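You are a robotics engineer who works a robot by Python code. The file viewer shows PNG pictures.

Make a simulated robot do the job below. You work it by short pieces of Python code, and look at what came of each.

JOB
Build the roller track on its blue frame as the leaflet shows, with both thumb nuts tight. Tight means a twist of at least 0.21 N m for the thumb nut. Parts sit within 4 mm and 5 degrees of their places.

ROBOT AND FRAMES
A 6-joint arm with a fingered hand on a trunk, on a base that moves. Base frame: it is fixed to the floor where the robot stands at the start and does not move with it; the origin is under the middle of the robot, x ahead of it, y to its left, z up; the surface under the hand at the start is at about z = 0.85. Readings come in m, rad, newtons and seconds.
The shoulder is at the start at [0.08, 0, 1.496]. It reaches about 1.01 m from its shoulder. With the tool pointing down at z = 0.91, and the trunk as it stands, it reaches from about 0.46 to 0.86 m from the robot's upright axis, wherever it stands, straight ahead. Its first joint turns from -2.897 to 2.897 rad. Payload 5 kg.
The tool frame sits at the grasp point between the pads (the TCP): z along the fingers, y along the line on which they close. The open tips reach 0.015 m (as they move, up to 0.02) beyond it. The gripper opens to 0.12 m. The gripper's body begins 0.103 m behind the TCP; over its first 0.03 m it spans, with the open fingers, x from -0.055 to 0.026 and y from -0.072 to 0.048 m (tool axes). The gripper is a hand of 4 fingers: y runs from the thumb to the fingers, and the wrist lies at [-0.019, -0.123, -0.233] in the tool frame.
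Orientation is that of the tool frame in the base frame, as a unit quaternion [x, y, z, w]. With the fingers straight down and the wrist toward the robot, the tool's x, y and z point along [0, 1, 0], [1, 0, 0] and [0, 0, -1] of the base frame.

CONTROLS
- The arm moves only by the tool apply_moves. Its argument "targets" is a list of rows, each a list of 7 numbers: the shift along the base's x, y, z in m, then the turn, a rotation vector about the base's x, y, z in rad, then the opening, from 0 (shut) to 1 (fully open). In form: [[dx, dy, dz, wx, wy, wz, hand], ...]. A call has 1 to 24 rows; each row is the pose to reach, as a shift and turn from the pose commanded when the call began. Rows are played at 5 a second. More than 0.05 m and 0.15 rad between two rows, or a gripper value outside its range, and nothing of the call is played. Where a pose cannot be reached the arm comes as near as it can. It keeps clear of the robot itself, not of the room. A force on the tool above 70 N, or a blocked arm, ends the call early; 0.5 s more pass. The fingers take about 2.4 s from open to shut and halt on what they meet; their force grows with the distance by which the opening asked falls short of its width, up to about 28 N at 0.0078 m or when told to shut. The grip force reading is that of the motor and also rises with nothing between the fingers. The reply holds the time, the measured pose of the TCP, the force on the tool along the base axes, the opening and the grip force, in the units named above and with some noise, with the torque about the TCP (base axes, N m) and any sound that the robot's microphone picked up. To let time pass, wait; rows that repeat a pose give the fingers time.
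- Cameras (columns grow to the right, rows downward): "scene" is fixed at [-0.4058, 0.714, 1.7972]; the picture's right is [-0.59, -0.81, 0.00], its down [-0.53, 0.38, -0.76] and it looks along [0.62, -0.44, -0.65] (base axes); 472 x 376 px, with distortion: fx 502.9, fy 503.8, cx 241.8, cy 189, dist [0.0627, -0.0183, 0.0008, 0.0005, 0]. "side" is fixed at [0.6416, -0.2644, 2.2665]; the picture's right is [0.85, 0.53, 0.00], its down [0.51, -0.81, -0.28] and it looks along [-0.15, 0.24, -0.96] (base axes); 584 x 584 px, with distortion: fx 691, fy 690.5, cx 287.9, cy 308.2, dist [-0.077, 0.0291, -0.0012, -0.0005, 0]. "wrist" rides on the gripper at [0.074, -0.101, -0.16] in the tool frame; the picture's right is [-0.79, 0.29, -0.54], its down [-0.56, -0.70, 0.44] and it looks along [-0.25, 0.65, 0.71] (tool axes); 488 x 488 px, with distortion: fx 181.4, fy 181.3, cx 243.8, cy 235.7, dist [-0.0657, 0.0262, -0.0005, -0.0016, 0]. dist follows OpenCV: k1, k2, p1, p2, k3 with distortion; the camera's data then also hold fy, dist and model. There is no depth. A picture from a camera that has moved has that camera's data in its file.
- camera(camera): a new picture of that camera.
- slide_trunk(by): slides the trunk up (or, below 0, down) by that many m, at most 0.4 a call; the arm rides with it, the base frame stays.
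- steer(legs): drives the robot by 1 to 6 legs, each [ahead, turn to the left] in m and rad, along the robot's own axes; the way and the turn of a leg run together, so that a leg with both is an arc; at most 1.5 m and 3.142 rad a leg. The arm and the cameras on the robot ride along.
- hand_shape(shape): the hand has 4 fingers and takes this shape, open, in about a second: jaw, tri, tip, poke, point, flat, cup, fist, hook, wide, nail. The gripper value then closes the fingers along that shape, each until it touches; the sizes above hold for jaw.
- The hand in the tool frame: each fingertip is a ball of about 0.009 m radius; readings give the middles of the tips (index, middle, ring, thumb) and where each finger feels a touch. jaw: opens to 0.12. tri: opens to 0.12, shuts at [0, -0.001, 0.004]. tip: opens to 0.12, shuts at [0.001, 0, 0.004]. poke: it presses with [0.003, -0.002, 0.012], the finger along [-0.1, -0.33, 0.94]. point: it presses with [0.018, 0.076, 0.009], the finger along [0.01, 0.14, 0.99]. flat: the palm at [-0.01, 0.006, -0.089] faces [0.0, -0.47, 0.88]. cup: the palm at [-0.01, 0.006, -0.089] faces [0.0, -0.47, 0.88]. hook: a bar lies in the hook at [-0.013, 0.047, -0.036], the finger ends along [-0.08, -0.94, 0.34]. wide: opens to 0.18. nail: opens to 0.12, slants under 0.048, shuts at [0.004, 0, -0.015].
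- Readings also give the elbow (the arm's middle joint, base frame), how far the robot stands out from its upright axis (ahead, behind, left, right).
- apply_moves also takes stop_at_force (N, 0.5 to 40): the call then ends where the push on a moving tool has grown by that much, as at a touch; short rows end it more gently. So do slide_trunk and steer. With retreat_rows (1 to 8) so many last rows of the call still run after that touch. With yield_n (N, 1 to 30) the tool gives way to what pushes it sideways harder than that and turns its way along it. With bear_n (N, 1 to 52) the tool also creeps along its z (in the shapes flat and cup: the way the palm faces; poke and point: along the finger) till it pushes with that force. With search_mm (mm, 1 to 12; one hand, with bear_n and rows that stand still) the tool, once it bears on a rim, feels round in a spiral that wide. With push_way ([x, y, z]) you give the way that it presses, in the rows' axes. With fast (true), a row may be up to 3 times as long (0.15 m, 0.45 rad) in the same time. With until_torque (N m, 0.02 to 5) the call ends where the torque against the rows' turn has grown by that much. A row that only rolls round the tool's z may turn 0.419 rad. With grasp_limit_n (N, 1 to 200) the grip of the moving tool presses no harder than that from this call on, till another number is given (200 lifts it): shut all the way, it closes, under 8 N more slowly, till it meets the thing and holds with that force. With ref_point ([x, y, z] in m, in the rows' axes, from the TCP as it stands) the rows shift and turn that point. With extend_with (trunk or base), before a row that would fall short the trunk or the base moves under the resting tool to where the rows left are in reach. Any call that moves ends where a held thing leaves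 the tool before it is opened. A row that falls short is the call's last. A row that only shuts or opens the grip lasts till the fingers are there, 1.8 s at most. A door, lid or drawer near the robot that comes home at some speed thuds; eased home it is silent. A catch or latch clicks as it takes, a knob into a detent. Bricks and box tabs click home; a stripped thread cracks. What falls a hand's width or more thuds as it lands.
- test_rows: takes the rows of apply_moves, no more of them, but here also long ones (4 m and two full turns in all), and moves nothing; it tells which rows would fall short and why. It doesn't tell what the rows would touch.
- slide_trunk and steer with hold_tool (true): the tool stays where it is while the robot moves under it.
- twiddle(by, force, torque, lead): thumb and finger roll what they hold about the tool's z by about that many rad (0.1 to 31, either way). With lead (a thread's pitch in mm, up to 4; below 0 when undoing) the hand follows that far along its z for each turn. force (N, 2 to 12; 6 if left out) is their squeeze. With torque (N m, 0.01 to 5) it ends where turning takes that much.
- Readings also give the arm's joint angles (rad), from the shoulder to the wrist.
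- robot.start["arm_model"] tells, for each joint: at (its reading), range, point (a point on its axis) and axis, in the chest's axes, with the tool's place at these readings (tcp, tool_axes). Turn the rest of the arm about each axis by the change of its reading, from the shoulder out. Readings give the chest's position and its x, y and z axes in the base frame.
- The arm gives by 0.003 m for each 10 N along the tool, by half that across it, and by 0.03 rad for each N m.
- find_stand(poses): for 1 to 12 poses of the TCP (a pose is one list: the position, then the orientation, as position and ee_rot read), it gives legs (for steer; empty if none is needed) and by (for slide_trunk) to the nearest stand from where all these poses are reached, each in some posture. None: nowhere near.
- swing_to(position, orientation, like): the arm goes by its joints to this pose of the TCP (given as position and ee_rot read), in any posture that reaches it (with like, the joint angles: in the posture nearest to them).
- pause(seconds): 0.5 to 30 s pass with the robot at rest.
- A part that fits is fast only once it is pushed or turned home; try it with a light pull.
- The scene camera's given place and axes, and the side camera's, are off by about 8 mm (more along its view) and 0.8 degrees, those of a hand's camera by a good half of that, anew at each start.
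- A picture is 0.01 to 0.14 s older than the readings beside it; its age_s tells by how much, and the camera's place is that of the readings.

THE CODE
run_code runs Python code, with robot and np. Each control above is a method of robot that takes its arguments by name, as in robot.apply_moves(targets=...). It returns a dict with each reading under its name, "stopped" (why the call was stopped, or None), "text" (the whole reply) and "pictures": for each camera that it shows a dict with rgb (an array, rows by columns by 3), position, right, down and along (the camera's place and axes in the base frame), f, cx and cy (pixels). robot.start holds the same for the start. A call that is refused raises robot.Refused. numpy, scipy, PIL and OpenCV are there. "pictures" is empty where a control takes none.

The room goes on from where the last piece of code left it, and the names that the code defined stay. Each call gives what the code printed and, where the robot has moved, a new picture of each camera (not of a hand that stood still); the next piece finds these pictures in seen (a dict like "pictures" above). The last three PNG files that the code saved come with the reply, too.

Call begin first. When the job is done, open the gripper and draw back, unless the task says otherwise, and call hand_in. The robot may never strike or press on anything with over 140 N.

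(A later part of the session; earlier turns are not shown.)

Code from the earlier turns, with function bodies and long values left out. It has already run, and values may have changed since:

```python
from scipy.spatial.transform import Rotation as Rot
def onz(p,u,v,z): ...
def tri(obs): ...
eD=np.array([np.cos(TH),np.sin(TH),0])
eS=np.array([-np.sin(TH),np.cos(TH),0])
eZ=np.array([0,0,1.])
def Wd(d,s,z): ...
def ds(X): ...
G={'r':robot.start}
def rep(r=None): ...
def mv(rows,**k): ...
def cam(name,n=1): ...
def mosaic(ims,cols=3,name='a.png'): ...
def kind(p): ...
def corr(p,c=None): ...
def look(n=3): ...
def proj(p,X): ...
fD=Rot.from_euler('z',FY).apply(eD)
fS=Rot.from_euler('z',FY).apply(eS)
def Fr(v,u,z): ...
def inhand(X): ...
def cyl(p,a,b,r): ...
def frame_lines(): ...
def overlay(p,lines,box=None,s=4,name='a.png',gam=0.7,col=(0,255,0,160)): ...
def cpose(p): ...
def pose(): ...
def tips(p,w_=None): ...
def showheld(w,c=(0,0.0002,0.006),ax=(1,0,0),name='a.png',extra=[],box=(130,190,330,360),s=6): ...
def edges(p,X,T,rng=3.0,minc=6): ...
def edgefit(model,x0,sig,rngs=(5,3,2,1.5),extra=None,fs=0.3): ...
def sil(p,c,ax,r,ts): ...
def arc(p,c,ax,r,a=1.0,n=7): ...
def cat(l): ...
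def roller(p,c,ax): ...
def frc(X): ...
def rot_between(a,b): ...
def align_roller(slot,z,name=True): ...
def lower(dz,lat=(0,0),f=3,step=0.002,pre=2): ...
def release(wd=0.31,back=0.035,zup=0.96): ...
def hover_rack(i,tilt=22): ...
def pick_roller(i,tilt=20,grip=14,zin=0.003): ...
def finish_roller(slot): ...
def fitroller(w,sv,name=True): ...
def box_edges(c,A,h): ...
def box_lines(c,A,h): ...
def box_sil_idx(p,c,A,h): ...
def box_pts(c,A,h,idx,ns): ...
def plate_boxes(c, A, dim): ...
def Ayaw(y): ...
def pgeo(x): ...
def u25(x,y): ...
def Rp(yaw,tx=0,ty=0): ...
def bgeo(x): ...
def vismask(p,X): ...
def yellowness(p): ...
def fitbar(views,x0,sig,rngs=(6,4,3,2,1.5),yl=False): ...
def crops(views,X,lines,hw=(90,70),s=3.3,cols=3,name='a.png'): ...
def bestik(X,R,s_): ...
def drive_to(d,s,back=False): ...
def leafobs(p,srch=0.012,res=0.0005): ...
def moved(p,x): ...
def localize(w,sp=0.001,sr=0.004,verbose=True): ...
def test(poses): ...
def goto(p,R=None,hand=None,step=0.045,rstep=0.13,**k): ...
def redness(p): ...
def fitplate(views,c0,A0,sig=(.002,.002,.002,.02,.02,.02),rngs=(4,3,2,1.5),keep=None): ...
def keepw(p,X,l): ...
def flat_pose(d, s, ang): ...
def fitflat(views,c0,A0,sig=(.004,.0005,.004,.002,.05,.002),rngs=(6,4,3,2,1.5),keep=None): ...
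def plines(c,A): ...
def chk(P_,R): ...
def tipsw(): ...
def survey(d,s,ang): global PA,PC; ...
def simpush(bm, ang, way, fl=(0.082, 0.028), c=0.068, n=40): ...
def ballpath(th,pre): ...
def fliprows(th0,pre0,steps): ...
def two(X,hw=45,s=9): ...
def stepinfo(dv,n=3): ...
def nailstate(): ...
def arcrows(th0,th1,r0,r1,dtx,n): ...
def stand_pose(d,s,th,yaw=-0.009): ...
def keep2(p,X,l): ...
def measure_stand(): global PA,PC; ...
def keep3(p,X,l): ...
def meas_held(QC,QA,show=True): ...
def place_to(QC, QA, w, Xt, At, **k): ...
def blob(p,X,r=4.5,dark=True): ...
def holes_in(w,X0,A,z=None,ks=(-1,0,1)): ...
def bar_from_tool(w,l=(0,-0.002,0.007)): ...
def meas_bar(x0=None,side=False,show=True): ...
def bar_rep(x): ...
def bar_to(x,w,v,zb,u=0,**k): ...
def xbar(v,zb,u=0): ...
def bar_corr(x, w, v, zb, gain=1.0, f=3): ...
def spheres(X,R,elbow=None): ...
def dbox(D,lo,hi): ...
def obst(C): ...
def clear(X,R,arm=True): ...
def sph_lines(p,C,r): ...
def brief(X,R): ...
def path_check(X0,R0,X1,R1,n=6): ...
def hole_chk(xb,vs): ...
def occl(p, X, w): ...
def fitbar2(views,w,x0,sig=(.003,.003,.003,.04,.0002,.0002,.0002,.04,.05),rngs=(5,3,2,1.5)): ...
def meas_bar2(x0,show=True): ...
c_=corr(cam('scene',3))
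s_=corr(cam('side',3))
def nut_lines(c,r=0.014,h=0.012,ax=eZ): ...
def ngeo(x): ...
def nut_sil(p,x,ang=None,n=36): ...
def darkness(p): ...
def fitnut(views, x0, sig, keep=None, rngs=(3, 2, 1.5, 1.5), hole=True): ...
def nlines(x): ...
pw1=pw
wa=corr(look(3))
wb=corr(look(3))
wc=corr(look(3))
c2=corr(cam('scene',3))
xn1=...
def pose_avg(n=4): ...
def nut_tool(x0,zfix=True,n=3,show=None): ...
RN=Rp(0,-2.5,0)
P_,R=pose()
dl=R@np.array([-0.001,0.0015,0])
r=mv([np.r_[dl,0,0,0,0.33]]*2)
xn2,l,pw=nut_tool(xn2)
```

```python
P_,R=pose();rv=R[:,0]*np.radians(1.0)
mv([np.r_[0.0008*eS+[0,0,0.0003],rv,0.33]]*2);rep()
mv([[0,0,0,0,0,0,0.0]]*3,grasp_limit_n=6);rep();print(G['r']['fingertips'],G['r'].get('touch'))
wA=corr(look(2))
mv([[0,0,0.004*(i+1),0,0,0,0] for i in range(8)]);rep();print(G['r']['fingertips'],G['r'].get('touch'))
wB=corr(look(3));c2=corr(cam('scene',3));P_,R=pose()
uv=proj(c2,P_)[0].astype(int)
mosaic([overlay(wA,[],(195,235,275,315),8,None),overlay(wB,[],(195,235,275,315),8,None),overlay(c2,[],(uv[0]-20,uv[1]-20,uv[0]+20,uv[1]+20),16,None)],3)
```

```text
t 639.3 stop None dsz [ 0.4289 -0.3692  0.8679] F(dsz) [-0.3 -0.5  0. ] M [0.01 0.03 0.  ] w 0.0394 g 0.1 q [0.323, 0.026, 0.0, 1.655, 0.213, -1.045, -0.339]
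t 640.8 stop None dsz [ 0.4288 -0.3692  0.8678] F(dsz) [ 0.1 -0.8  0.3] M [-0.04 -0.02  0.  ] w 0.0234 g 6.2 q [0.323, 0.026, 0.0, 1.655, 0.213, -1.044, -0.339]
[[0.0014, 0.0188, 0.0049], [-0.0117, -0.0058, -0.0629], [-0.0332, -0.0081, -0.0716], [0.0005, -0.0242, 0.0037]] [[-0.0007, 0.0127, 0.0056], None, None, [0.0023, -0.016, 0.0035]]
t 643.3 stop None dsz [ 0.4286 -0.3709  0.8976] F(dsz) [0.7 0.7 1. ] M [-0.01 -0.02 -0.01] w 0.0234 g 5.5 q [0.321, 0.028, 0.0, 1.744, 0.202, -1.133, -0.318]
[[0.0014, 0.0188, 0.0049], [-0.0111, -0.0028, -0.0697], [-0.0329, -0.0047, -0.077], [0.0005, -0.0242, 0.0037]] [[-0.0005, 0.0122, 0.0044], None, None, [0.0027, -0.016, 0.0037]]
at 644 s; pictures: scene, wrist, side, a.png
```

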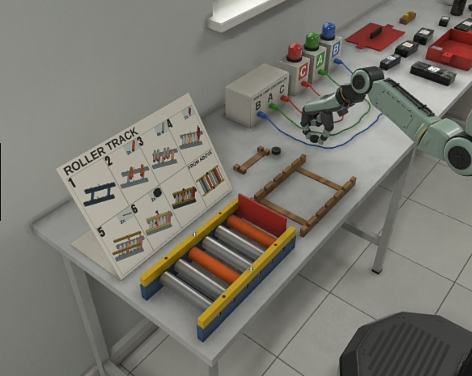

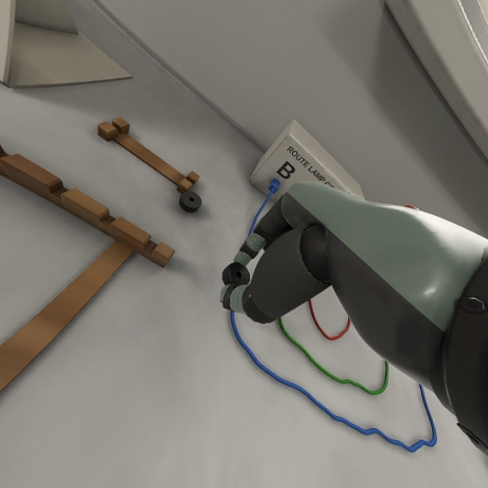

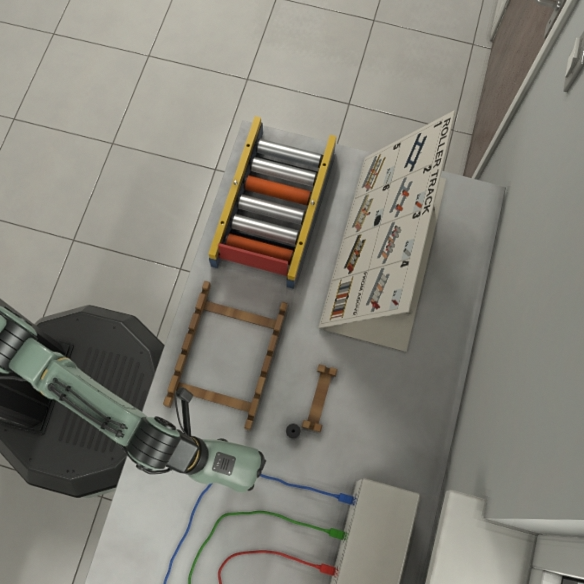

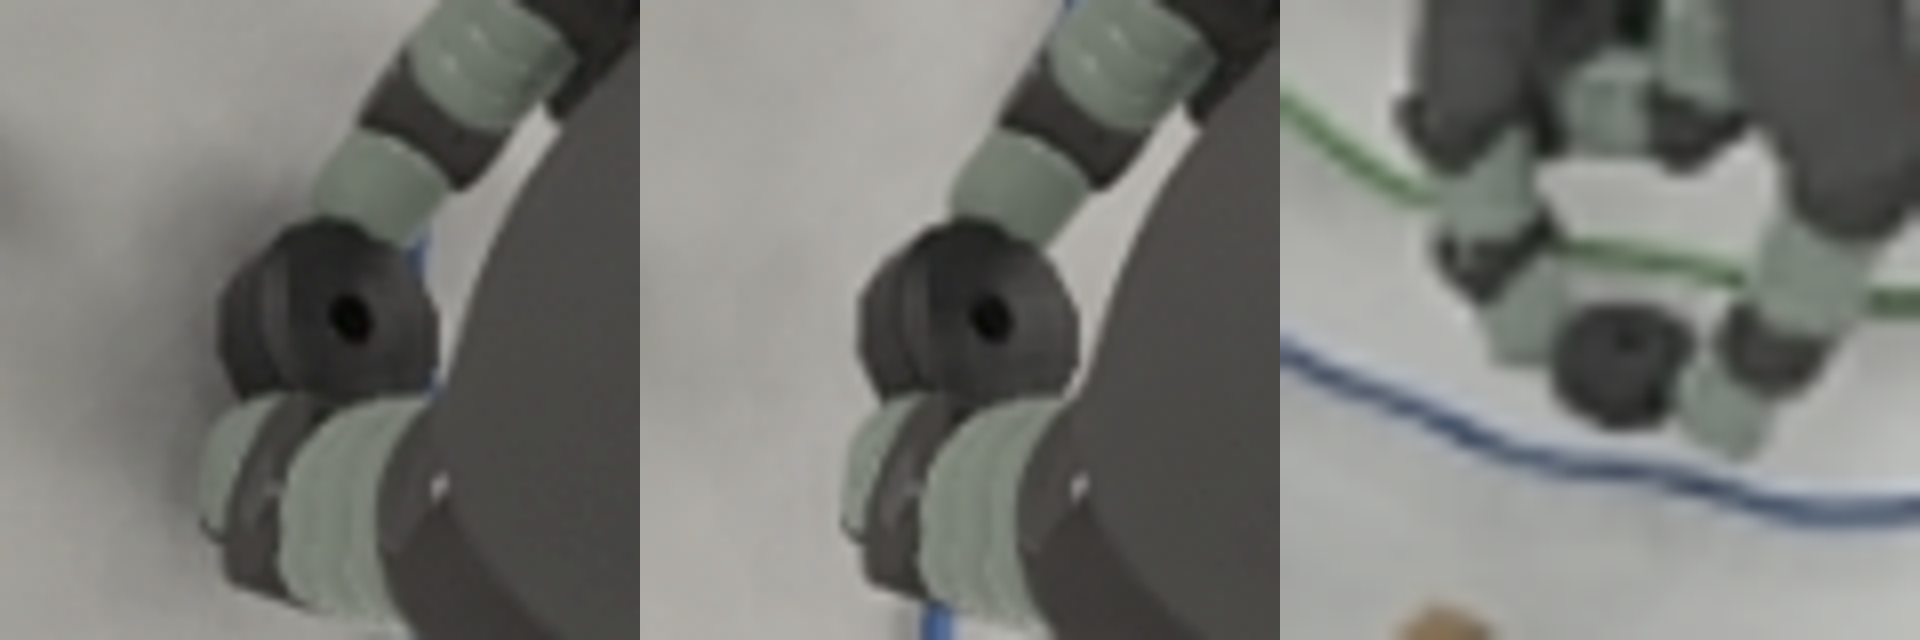

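```python
def nut_inhand(p,l0=(0.001,-0.0018,0.0005),extra_views=(),show=False):
    P_,R=p['tcp'],p['R'];X=P_+R@np.array(l0);up=-R[:,2]
    x0=[*ds(X),0.0146,0.010,-up@eS,up@eD]
    def keep(q,X):
        if kind(q)!='wrist': return abs((X-P_)@R[:,0]-l0[0])>0.008
        l=(X-P_)@R;uv=proj(q,X);return (uv[:,1]<281)&(l[:,1]<0.010)|((uv[:,1]<270)&(uv[:,0]<236))
    x=fitnut([p,*extra_views],x0,[.001,.001,.001,1e-4,2e-4,.05,.05],keep=keep,rngs=(2.5,2,1.5,1.5))
    c,ax,r,h=ngeo(x);print('top in tool',R.T@(c-P_),'axis in tool',R.T@ax,'world tilt',np.degrees([ax@fD,ax@fS]).round(1));return x
wB['tcp'],wB['R']=cpose(look(3)); 
w=look(4);pw=corr(w);pw['tcp'],pw['R']=cpose(w)
x=nut_inhand(pw)
crops([pw],ngeo(x)[0],nlines(x),hw=(30,25),s=16,cols=1)
for yaw in (0,20,40,55):
    for v in (0.0867,-0.0867):
        print(yaw,v,clear(Fr(v,0,0.936),Rp(np.radians(yaw),-1.5,0))[1])
```

```text
nut [ 0.4284 -0.3691  0.8972  0.0146  0.01   -0.0851  0.0067] 0.06 [array([0.1, 0.3])]
top in tool [ 0.0007 -0.0014  0.    ] axis in tool [ 0.0874  0.0305 -0.9957] world tilt [0.4 4.9]
0 0.0867 (array([-0.85,  0.53,  0.  ,  1.14, -0.53, -1.25,  0.95]), np.float64(0.0), np.float64(0.76))
0 -0.0867 (array([-1.13,  0.28,  0.  ,  1.52, -0.61, -1.51,  1.1 ]), np.float64(0.0), np.float64(0.5))
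20 0.0867 (array([-0.78,  0.46,  0.  ,  1.25, -0.32, -1.11,  0.52]), np.float64(0.0), np.float64(0.9))
20 -0.0867 (array([-1.06,  0.2 ,  0.  ,  1.64, -0.45, -1.33,  0.74]), np.float64(0.0), np.float64(0.67))
40 0.0867 (array([-0.7 ,  0.45,  0.  ,  1.27, -0.02, -1.05,  0.04]), np.float64(0.0), np.float64(0.96))
40 -0.0867 (array([-0.97,  0.16,  0.  ,  1.69, -0.2 , -1.21,  0.31]), np.float64(0.0), np.float64(0.8))
55 0.0867 (array([-0.64,  0.47,  0.  ,  1.23,  0.2 , -1.06, -0.33]), np.float64(0.0), np.float64(0.95))
55 -0.0867 (array([-0.89,  0.16,  0.  ,  1.69,  0.02, -1.18, -0.04]), np.float64(0.0), np.float64(0.83))
at 645 s; pictures: scene, wrist, side, a.png
```

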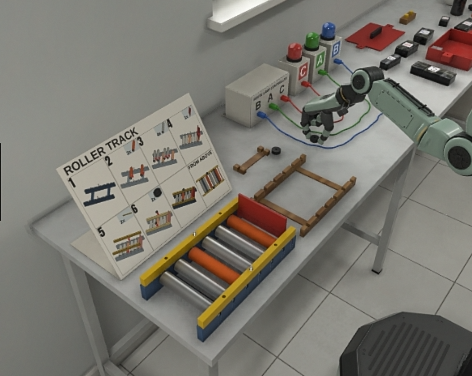

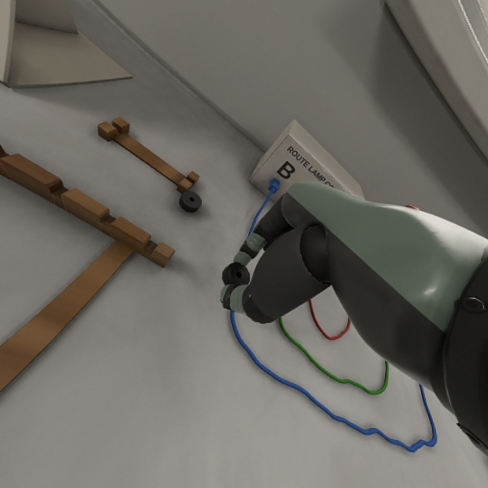

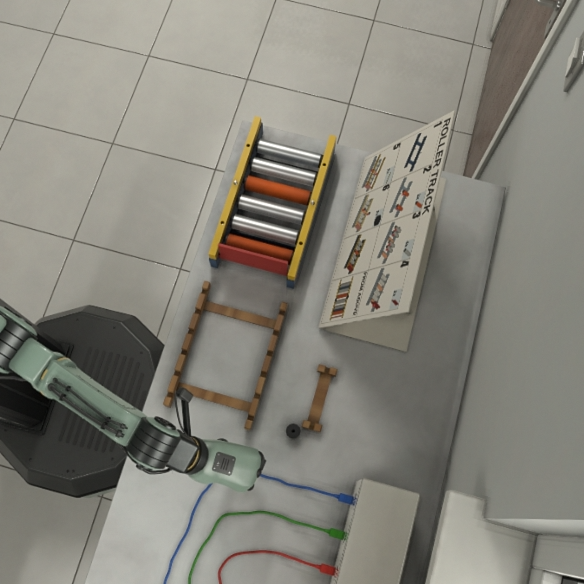

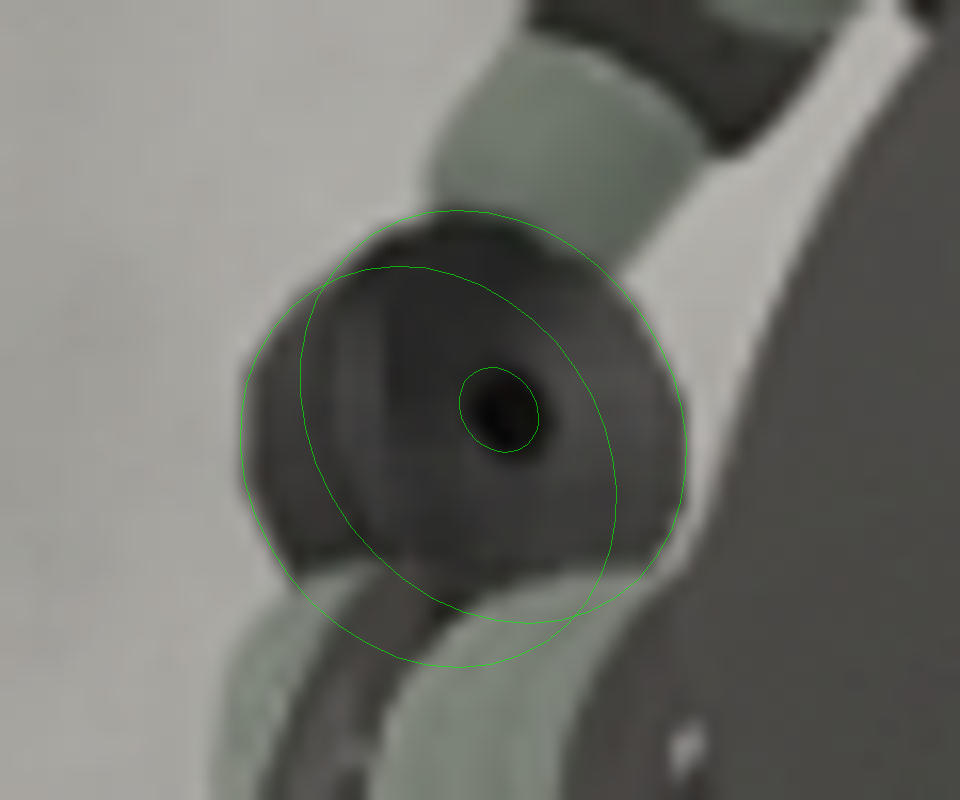

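```python
LN=np.array([0.0008,-0.0016,0.0]);P_,R=pose_avg();AXN=R.T@eZ;print(AXN)
def nut_pose(yaw,v,ztop):
    R=Rp(yaw,-1.5,0);return Fr(v,0,ztop)-R@LN,R
goto(np.r_[P_[:2],1.02],None,step=0.025);goto(Wd(0.41,-0.05,1.03),Rp(np.radians(15),-1.5,0),step=0.035)
X,R=nut_pose(np.radians(30),0.0867,1.02);goto(X,R,step=0.035)
X,R=nut_pose(np.radians(30),0.0867,0.957);goto(X,R,step=0.012);rep();print(G['r'].get('touch'))
def stud_lines(v):
    T=np.linspace(0,2*np.pi,20);return [np.array([Fr(v+0.003*np.cos(a),0.003*np.sin(a),z) for a in T]) for z in (0.9205,0.93)]
def meas_nut(v,show=True,n=3):
    w=look(n);pw=localize(w);c_=corr(cam('scene',n));P_,R=cpose(w)
    if 'dt' in pw: P_=P_+pw['dt']
    X=P_+R@LN;ax=R@AXN;print('nut top',frc(X),'hub bottom',frc(X-0.017*ax),'tilt',np.degrees([ax@fD,ax@fS]).round(1),'F',ds(G['r']['mean force']).round(1))
    x=np.r_[ds(X),0.0146,0.01,-ax@eS,ax@eD]
    if show:
        ims=[]
        for p,hw in ((pw,35),(c_,22)):
            uv=proj(p,X-0.012*ax)[0].astype(int)
            for L in (nlines(x)+stud_lines(v),[]): ims.append(overlay(p,L,(uv[0]-hw,uv[1]-hw,uv[0]+hw,uv[1]+hw),490/(2*hw),None)[:488,:488])
        mosaic(ims,4)
    return X,ax,pw,c_
Xn,ax,pw,c_=meas_nut(0.0867)
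```

```text
[ 0.0023  0.024  -0.9997]
t 652.3 stop None dsz [0.4269 0.1906 0.9581] F(dsz) [-0.2 -0.2  0.4] M [-0.03 -0.03  0.  ] w 0.0244 g 6.4 q [-0.744, 0.452, 0.0, 1.326, -0.169, -1.122, 0.267]
[[0.0003, 0.0114, 0.0047], None, None, [0.0025, -0.0164, 0.0031]]
marks 9 cam shift [ 0.0008  0.0005 -0.0014] rot [ 0.     -0.002  -0.0021] tcp shift [ 0.0011  0.0003 -0.0011] res 0.07
nut top [ 0.089  -0.0009  0.957 ] hub bottom [ 0.0892 -0.0009  0.94  ] tilt [-0.5 -0.1] F [-0.3  0.1  0. ]
at 653 s; pictures: scene, wrist, side, a.png
```

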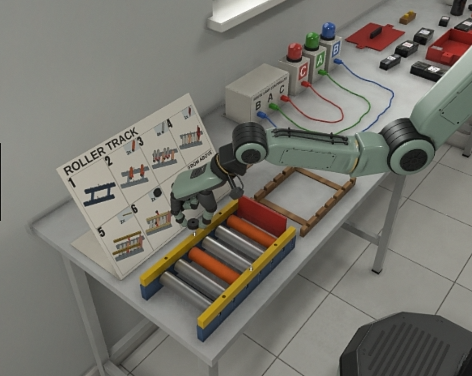

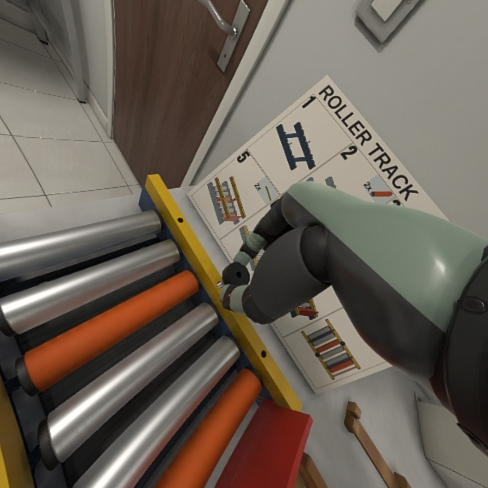

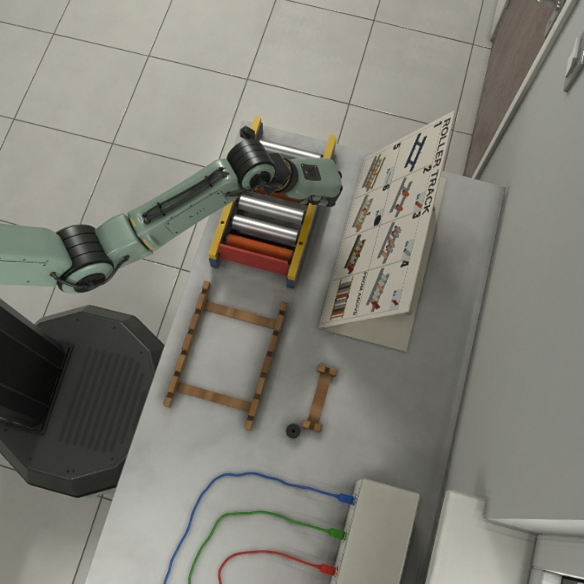

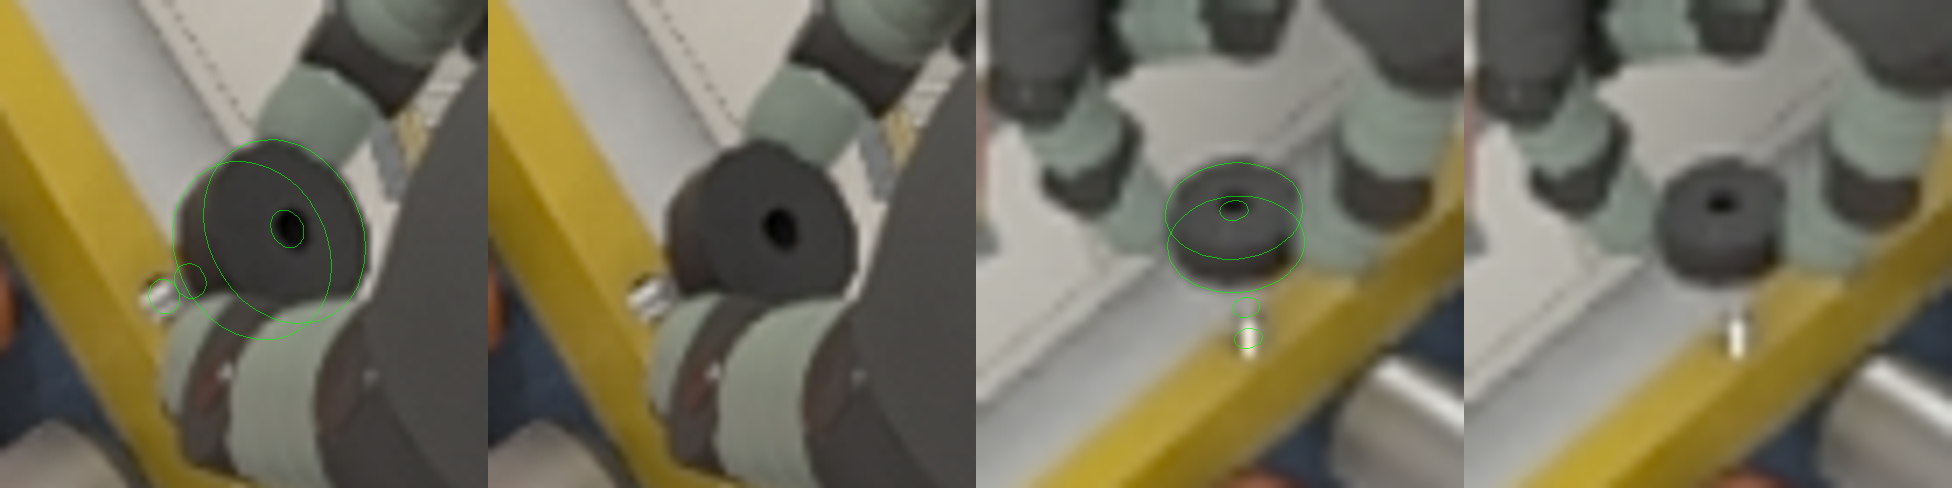

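```python
def tri_nut(pw,c_,Xn,v):
    a=blob(pw,Xn,4)[0];b=blob(c_,Xn,2.2)[0];T,e=tri([(pw,*a),(c_,*b)]);print('nut hole tri',frc(T),np.round(e,4),'wrist ray at z',frc(onz(pw,*a,Xn[2])),'scene ray',frc(onz(c_,*b,Xn[2])))
    for k in (-1,1):
        X=Fr(v,k*0.0964,0.9205);a=blob(pw,X,4.5)[0];b=blob(c_,X,2.5)[0];print(' bar hole',k,frc(onz(pw,*a,0.9205)),frc(onz(c_,*b,0.9205)))
    return T
tri_nut(pw,c_,Xn,0.0867)
lower(0.005,lat=(-0.0025,0.0009),f=2,step=0.001,pre=3)
Xn,ax,pw,c_=meas_nut(0.0867);tri_nut(pw,c_,Xn,0.0867)
```

```text
nut hole tri [ 0.089  -0.0011  0.9587] [0.0004 0.0004] wrist ray at z [ 0.0898 -0.0012  0.957 ] scene ray [ 0.0908 -0.0025  0.957 ]
 bar hole -1 [ 0.0857 -0.0954  0.9205] [ 0.0863 -0.0957  0.9205]
 bar hole 1 [0.0859 0.0953 0.9205] [0.0866 0.0966 0.9205]
t 654.1 stop None dsz [0.4243 0.1906 0.9529] F(dsz) [-0.1  0.6 -0.3] M [0.01 0.02 0.02] w 0.0244 g 5.9 q [-0.749, 0.447, 0.0, 1.319, -0.175, -1.112, 0.276]
marks 9 cam shift [-0.0005 -0.0002 -0.0012] rot [-0.001  -0.0022 -0.0016] tcp shift [-0.0002 -0.0006 -0.0009] res 0.06
nut top [0.0859 0.0002 0.9516] hub bottom [0.086  0.0002 0.9346] tilt [-0.4 -0.2] F [-0.3  0.1 -0.4]
nut hole tri [ 0.0856 -0.      0.9534] [0.0002 0.0002] wrist ray at z [ 0.0866 -0.0001  0.9516] scene ray [ 0.0871 -0.0014  0.9516]
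 bar hole -1 [ 0.0856 -0.0952  0.9205] [ 0.0863 -0.0957  0.9205]
 bar hole 1 [0.086  0.0958 0.9205] [0.0866 0.0966 0.9205]
at 655 s; pictures: scene, wrist, side, a.png
```

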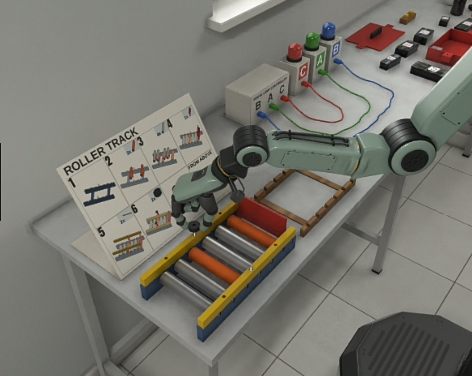

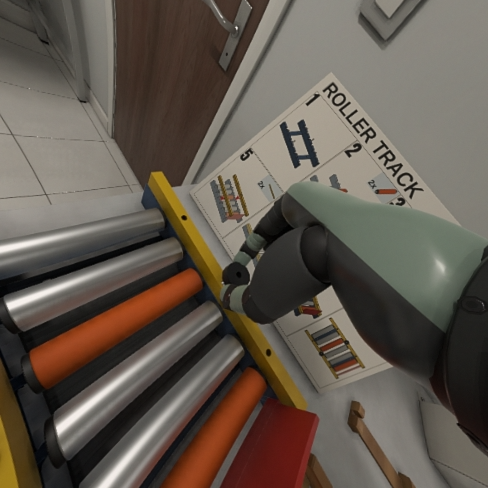

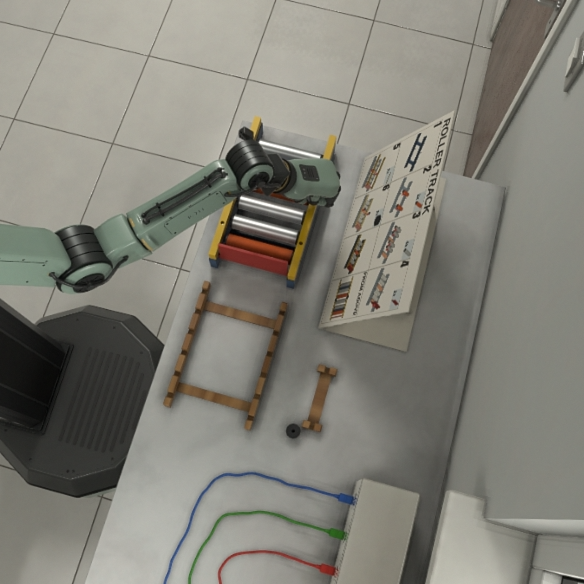

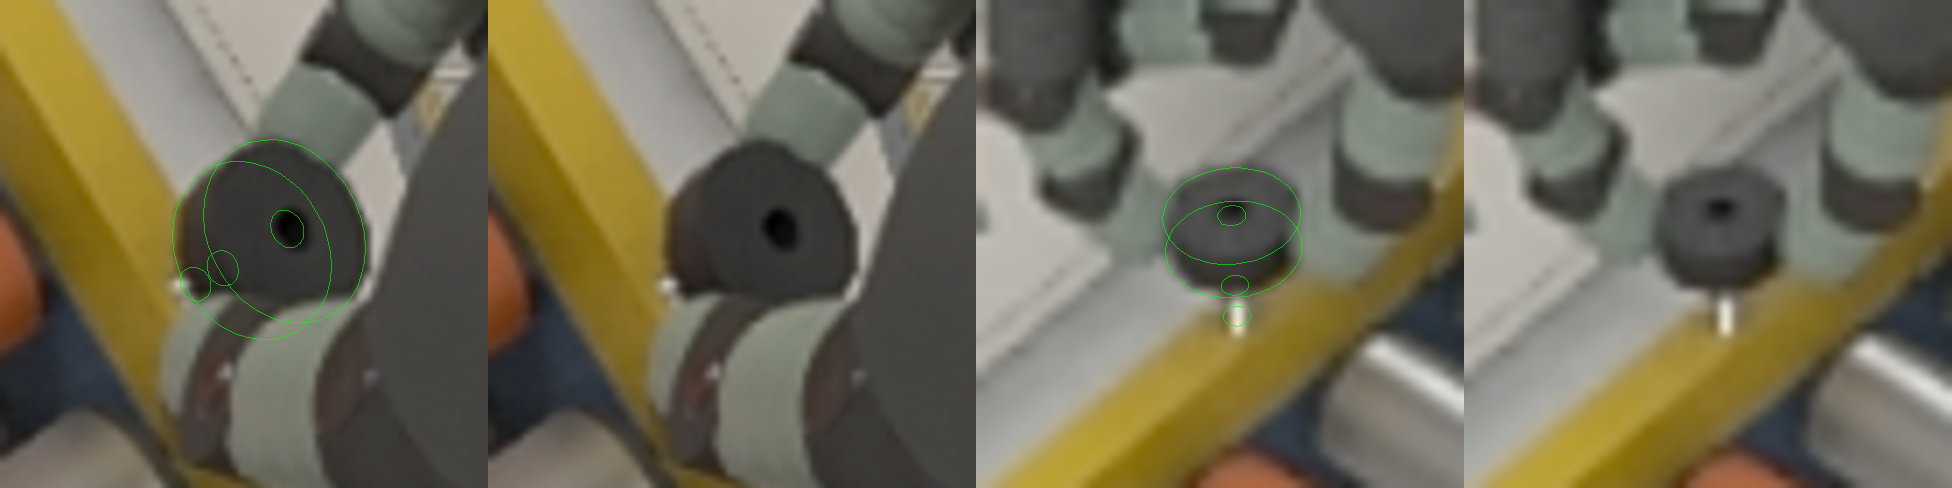

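```python
lower(0.012,lat=(0.0003,0.0002),f=1.5,step=0.0007);print(G['r'].get('touch'))
Xn,ax,pw,c_=meas_nut(0.0867);tri_nut(pw,c_,Xn,0.0867);print(G['r']['text'])
```

```text
t 657.7 stop stopped in row 13: the force on the tool changed by as much as was asked; the commanded pose now lies on the row's line, as far along as the tool got dsz [0.4253 0.1912 0.9465] F(dsz) [-0.6  0.4  0.3] M [ 0.01 -0.    0.01] w 0.0217 g 5.7 q [-0.747, 0.447, 0.0, 1.3, -0.176, -1.093, 0.279]
[[0.0, 0.0122, 0.0048], None, None, [0.0019, -0.016, 0.0041]]
marks 10 cam shift [-0.0001  0.0009 -0.0007] rot [ 0.0008 -0.0024 -0.0011] tcp shift [ 0.0003  0.0009 -0.0004] res 0.05
nut top [0.0867 0.     0.9451] hub bottom [0.0868 0.     0.9281] tilt [-0.4 -0. ] F [-0.2 -0.5  0.6]
nut hole tri [ 0.0863 -0.0005  0.9463] [0.0002 0.0002] wrist ray at z [ 0.087  -0.0005  0.9451] scene ray [ 0.0874 -0.0015  0.9451]
 bar hole -1 [ 0.0858 -0.0954  0.9205] [ 0.0862 -0.0957  0.9205]
 bar hole 1 [0.0859 0.0953 0.9205] [0.0866 0.0966 0.9205]
clock: 658.2
position: [0.3535, 0.304, 0.9464]
ee_rot: [0.371, 0.929, 0.015, 0.005]
contact_force: [0.5, 0.3, 1.6]
mean force: [-0.04, -0.49, 0.57]
moment: [-0.07, 0.01, 0.01]
width: 0.0217
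grip_force: 6.4
shape: tip
fingertips: [[0.0014, 0.0188, 0.0049], [-0.0111, -0.0028, -0.0697], [-0.0333, -0.0046, -0.0783], [0.0005, -0.0239, 0.004]]
touch: [[0.0012, 0.0115, 0.0048], -, -, [0.002, -0.016, 0.0037]]
joint angles: [-0.747, 0.447, 0.0, 1.3, -0.176, -1.093, 0.279]
elbow: [0.111, -0.1007, 1.1555]
trunk travel left (down, up): [-0.783, 0.057]
robot x, y, heading: [-0.0693, -0.3103, 0.32]
stands out: [0.651, 0.296, 0.5, 0.338]
chest position: [-0.0689, -0.3103, 1.5046]
chest axes: [[0.9512, 0.3086, 0.0001], [-0.3086, 0.9512, -0.0001], [-0.0001, 0.0, 1.0]]
at 658 s; pictures: scene, wrist, side, a.png
```

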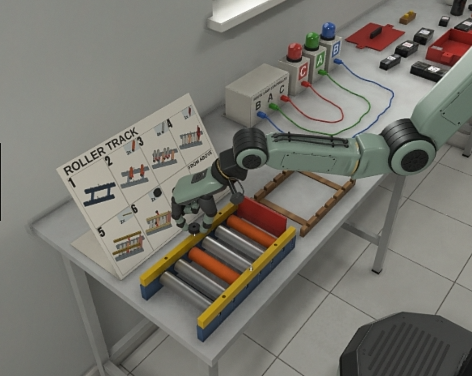

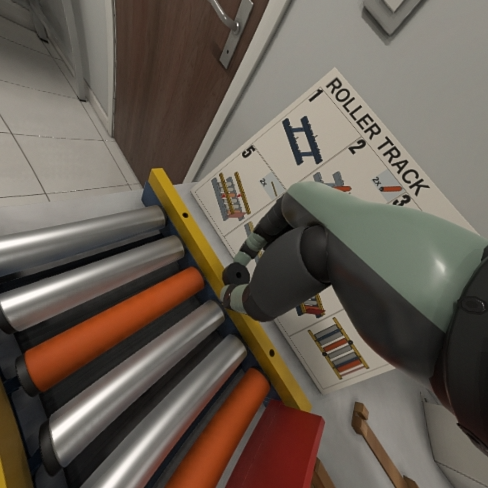

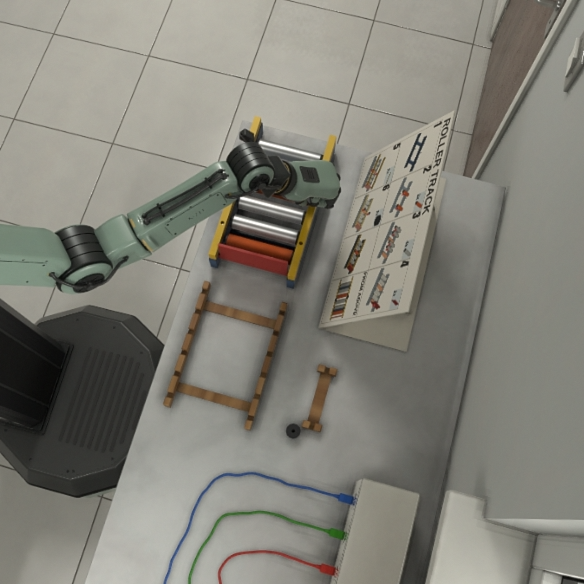

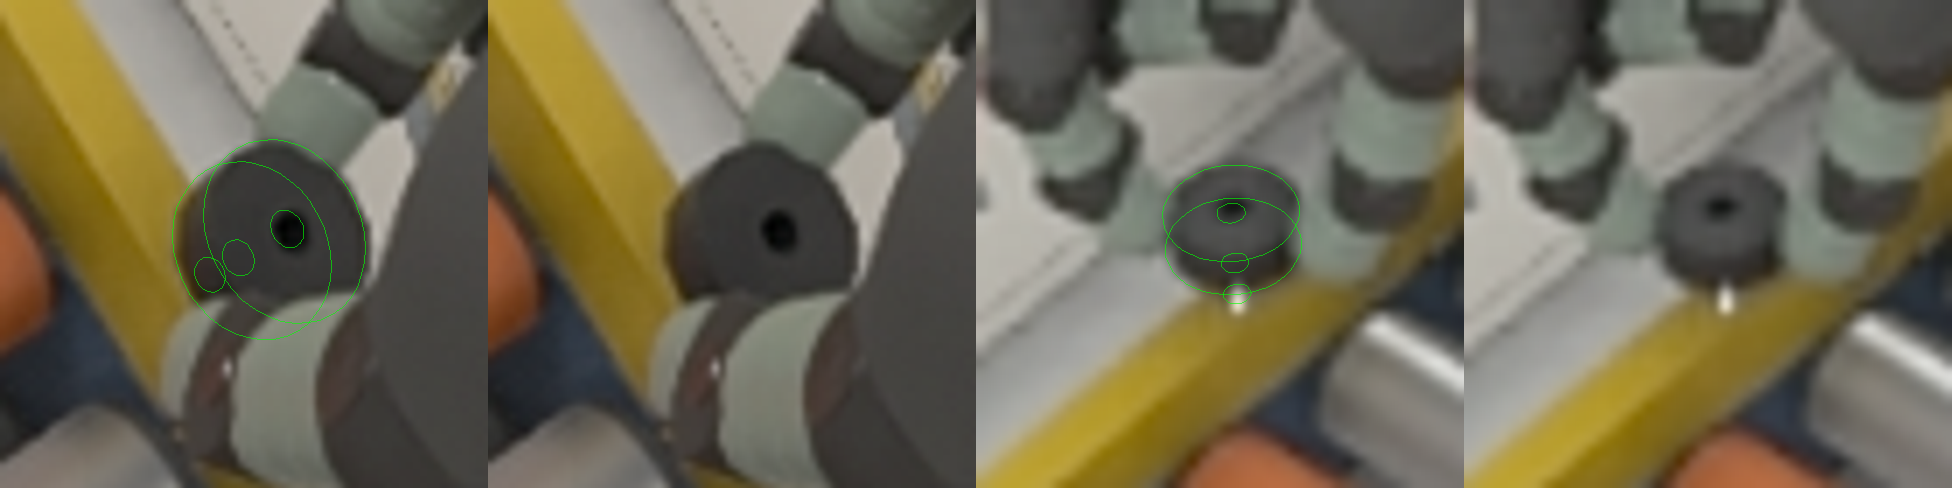

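```python
def Fm(t=1.0):
    G['r']=robot.pause(seconds=t);f=np.array(G['r']['mean force']);return np.array([f@fD,f@fS,f[2]]).round(1)
h=G['hand']
mv([[0,0,-0.0005,0,0,0,h]]*2);print('press',Fm())
for nm,d_ in (('+v',fD),('+u',fS)):
    mv([np.r_[0.0008*d_,0,0,0,h]]*2);a=Fm()
    mv([np.r_[-0.0016*d_,0,0,0,h]]*2);b=Fm()
    mv([np.r_[0.0008*d_,0,0,0,h]]*2);print(nm,a,b,Fm())
Xn,ax,pw,c_=meas_nut(0.0867);tri_nut(pw,c_,Xn,0.0867);print(G['r'].get('touch'))
```

```text
press [-0.4 -0.2  1.8]
+v [-0.4 -0.2  0.2] [-0.  -0.1 -0.3] [-0.1  0.2 -0.2]
+u [ 0.2 -0.2 -0.2] [ 0.2 -0.  -0.3] [-0.1 -0.1 -0.5]
marks 10 cam shift [-0.0002  0.0008 -0.0005] rot [ 0.     -0.0029 -0.0007] tcp shift [ 0.0002  0.0007 -0.0002] res 0.05
nut top [0.0865 0.0001 0.9444] hub bottom [0.0866 0.0001 0.9274] tilt [-0.4 -0.1] F [-0.1  0.1 -0.1]
nut hole tri [ 0.0863 -0.0002  0.9456] [0.0001 0.0001] wrist ray at z [ 0.087  -0.0003  0.9444] scene ray [ 0.0873 -0.0012  0.9444]
 bar hole -1 [ 0.0857 -0.0953  0.9205] [ 0.0862 -0.0957  0.9205]
 bar hole 1 [0.0859 0.0954 0.9205] [0.0866 0.0966 0.9205]
[[0.0001, 0.0113, 0.005], None, None, [0.0019, -0.0157, 0.0034]]
at 670 s; pictures: scene, wrist, side, a.png
```

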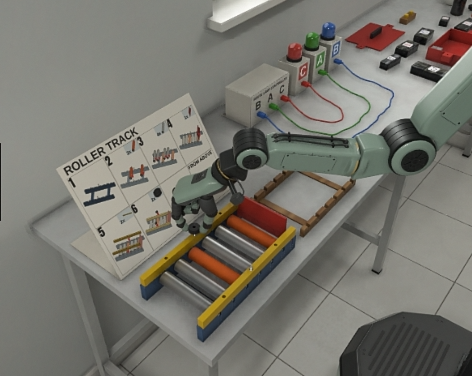

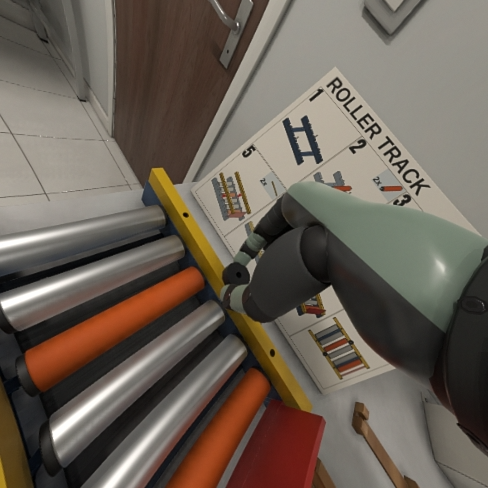

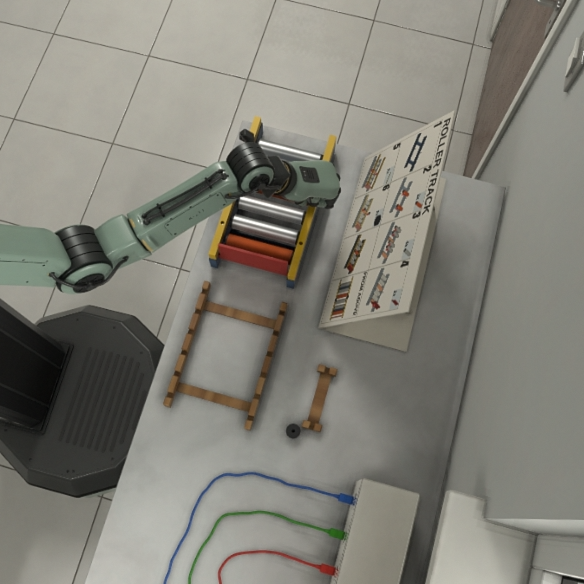

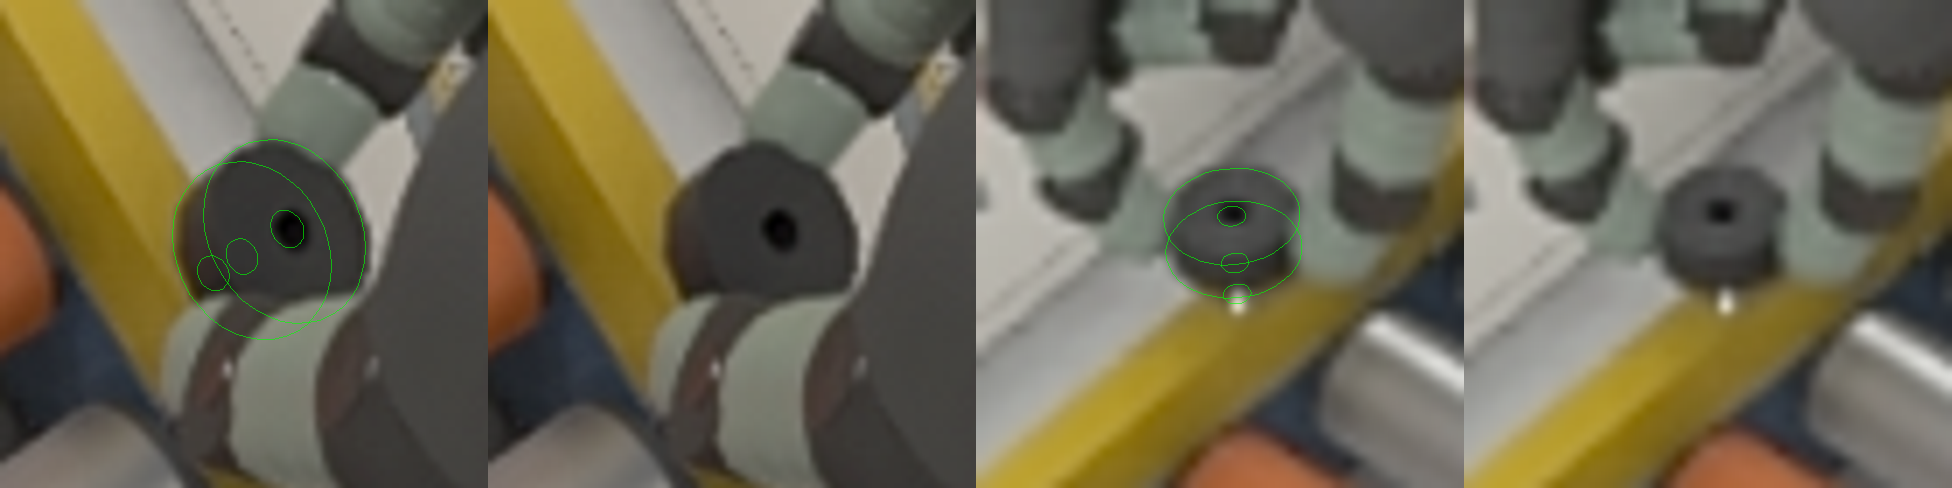

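```python
lower(0.008,lat=(0.0003,0.0),f=2,step=0.0005);print(G['r'].get('touch'),Fm())
Xn,ax,pw,c_=meas_nut(0.0867);tri_nut(pw,c_,Xn,0.0867);print(G['r'].get('touch'))
```

```text
t 672.7 stop stopped in row 12: the force on the tool changed by as much as was asked; the commanded pose now lies on the row's line, as far along as the tool got dsz [0.4242 0.1922 0.9405] F(dsz) [-1.4  1.2 -0.7] M [-0.05  0.04 -0.03] w 0.0229 g 5.5 q [-0.747, 0.447, 0.0, 1.285, -0.176, -1.077, 0.281]
[[0.0006, 0.0118, 0.0054], None, None, [0.0017, -0.0167, 0.0044]] [-1.7  0.7  0.5]
marks 10 cam shift [ 0.0003  0.0003 -0.0011] rot [ 0.0003 -0.0027 -0.0016] tcp shift [ 0.0007  0.0001 -0.0008] res 0.07
nut top [ 0.0865 -0.0001  0.9391] hub bottom [ 0.0866 -0.      0.9221] tilt [-0.4 -0.1] F [-1.9  1.   0.7]
nut hole tri [ 0.0858 -0.0002  0.9404] [0.0002 0.0002] wrist ray at z [ 0.0866 -0.0003  0.9391] scene ray [ 0.0869 -0.0013  0.9391]
 bar hole -1 [ 0.0856 -0.0953  0.9205] [ 0.0862 -0.0957  0.9205]
 bar hole 1 [0.086  0.0954 0.9205] [0.0866 0.0966 0.9205]
[[0.0005, 0.0121, 0.0045], None, None, [0.0019, -0.016, 0.0037]]
at 674 s; pictures: scene, wrist, side, a.png
```

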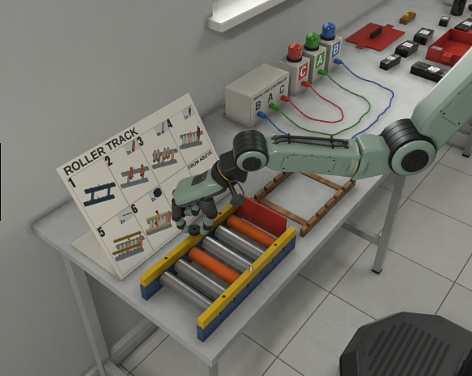

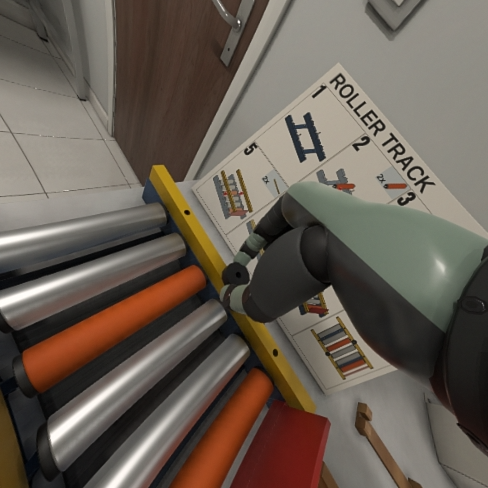

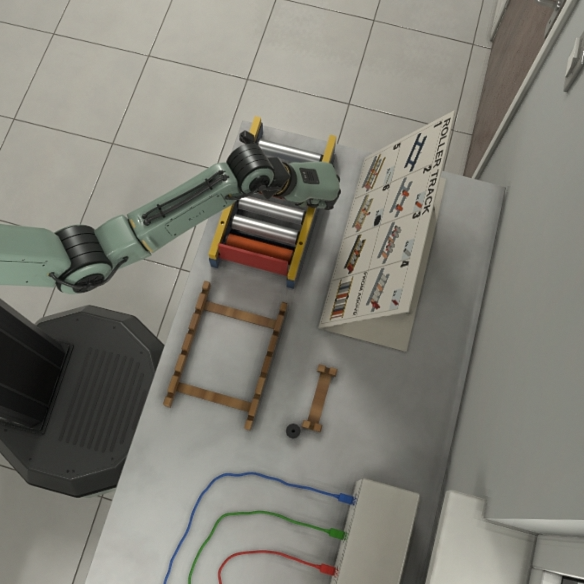

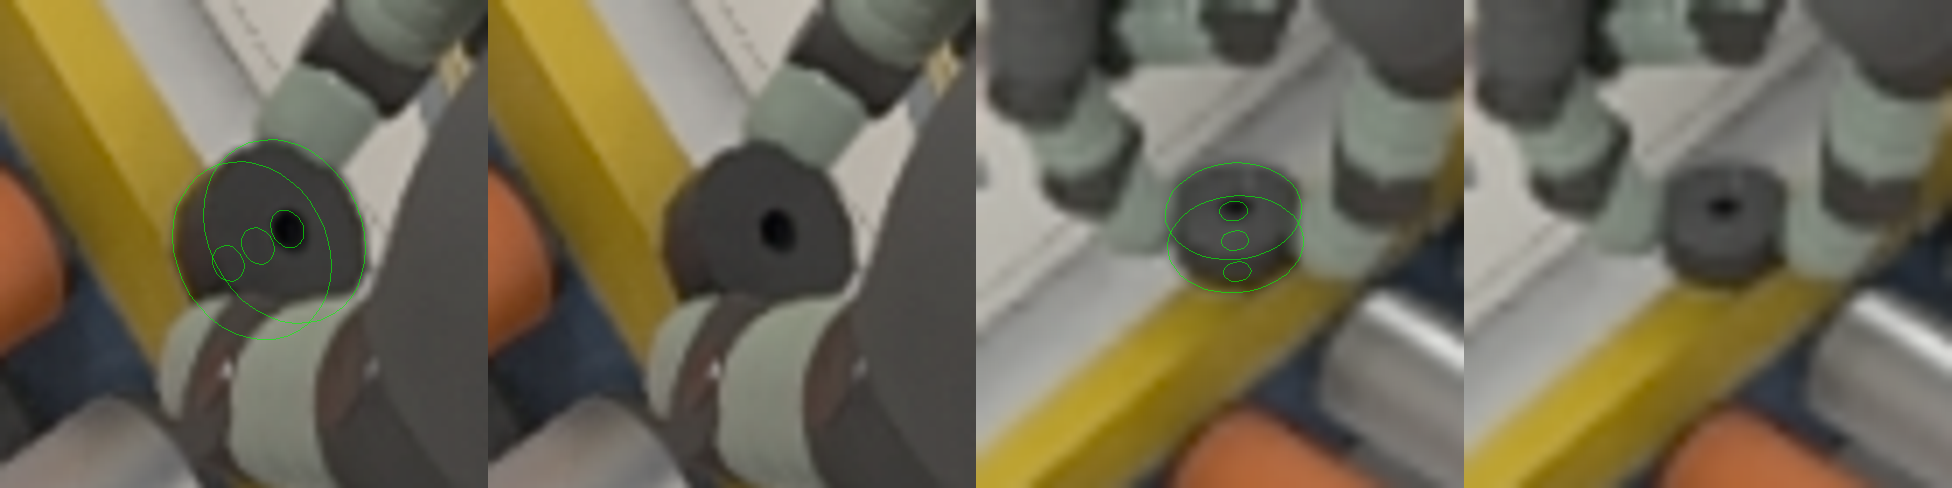

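```python
mv([np.r_[-0.0005*fD+0.0003*fS,0,0,0,0]]*2);print(Fm())
for i in range(4):
    mv([[0,0,-0.0005,0,0,0,0]]*2);f=Fm();print(f,ds(G['r']['position']))
    if f[2]>1.5: break
Xn,ax,pw,c_=meas_nut(0.0867);tri_nut(pw,c_,Xn,0.0867);print(G['r']['text'])
```

```text
[-0.7  0.4  0.5]
[-0.9  0.1  0.4] [0.4241 0.1924 0.9405]
[-0.3 -0.   1.9] [0.4239 0.1923 0.9402]
marks 10 cam shift [ 0.0003  0.0002 -0.0011] rot [ 0.0005 -0.0027 -0.0016] tcp shift [ 0.0008  0.0001 -0.0008] res 0.05
nut top [0.0861 0.0001 0.9387] hub bottom [0.0862 0.0002 0.9217] tilt [-0.4 -0.1] F [-0.5  0.   1.6]
nut hole tri [ 0.0857 -0.0002  0.9405] [0.0002 0.0002] wrist ray at z [ 0.0869 -0.0003  0.9387] scene ray [ 0.0872 -0.0015  0.9387]
 bar hole -1 [ 0.0855 -0.0952  0.9205] [ 0.0862 -0.0957  0.9205]
 bar hole 1 [0.0859 0.0953 0.9205] [0.0866 0.0966 0.9205]
clock: 679.4
position: [0.3518, 0.3048, 0.9402]
ee_rot: [0.37, 0.929, 0.015, 0.006]
contact_force: [-0.6, 0.5, 2.0]
mean force: [-0.53, -0.12, 1.62]
moment: [-0.01, -0.02, -0.02]
width: 0.023
grip_force: 6.4
shape: tip
fingertips: [[0.0014, 0.0188, 0.0049], [-0.0111, -0.0028, -0.0697], [-0.0333, -0.0046, -0.0783], [0.0008, -0.0248, 0.0027]]
touch: [[0.001, 0.0126, 0.0049], -, -, [0.002, -0.0157, 0.004]]
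joint angles: [-0.749, 0.445, 0.0, 1.285, -0.178, -1.075, 0.283]
elbow: [0.11, -0.1019, 1.1539]
trunk travel left (down, up): [-0.783, 0.057]
robot x, y, heading: [-0.0693, -0.3103, 0.32]
stands out: [0.65, 0.296, 0.501, 0.338]
chest position: [-0.069, -0.3105, 1.5046]
chest axes: [[0.9512, 0.3086, 0.0002], [-0.3086, 0.9512, 0.0], [-0.0002, -0.0001, 1.0]]
at 679 s; pictures: scene, wrist, side, a.png
```

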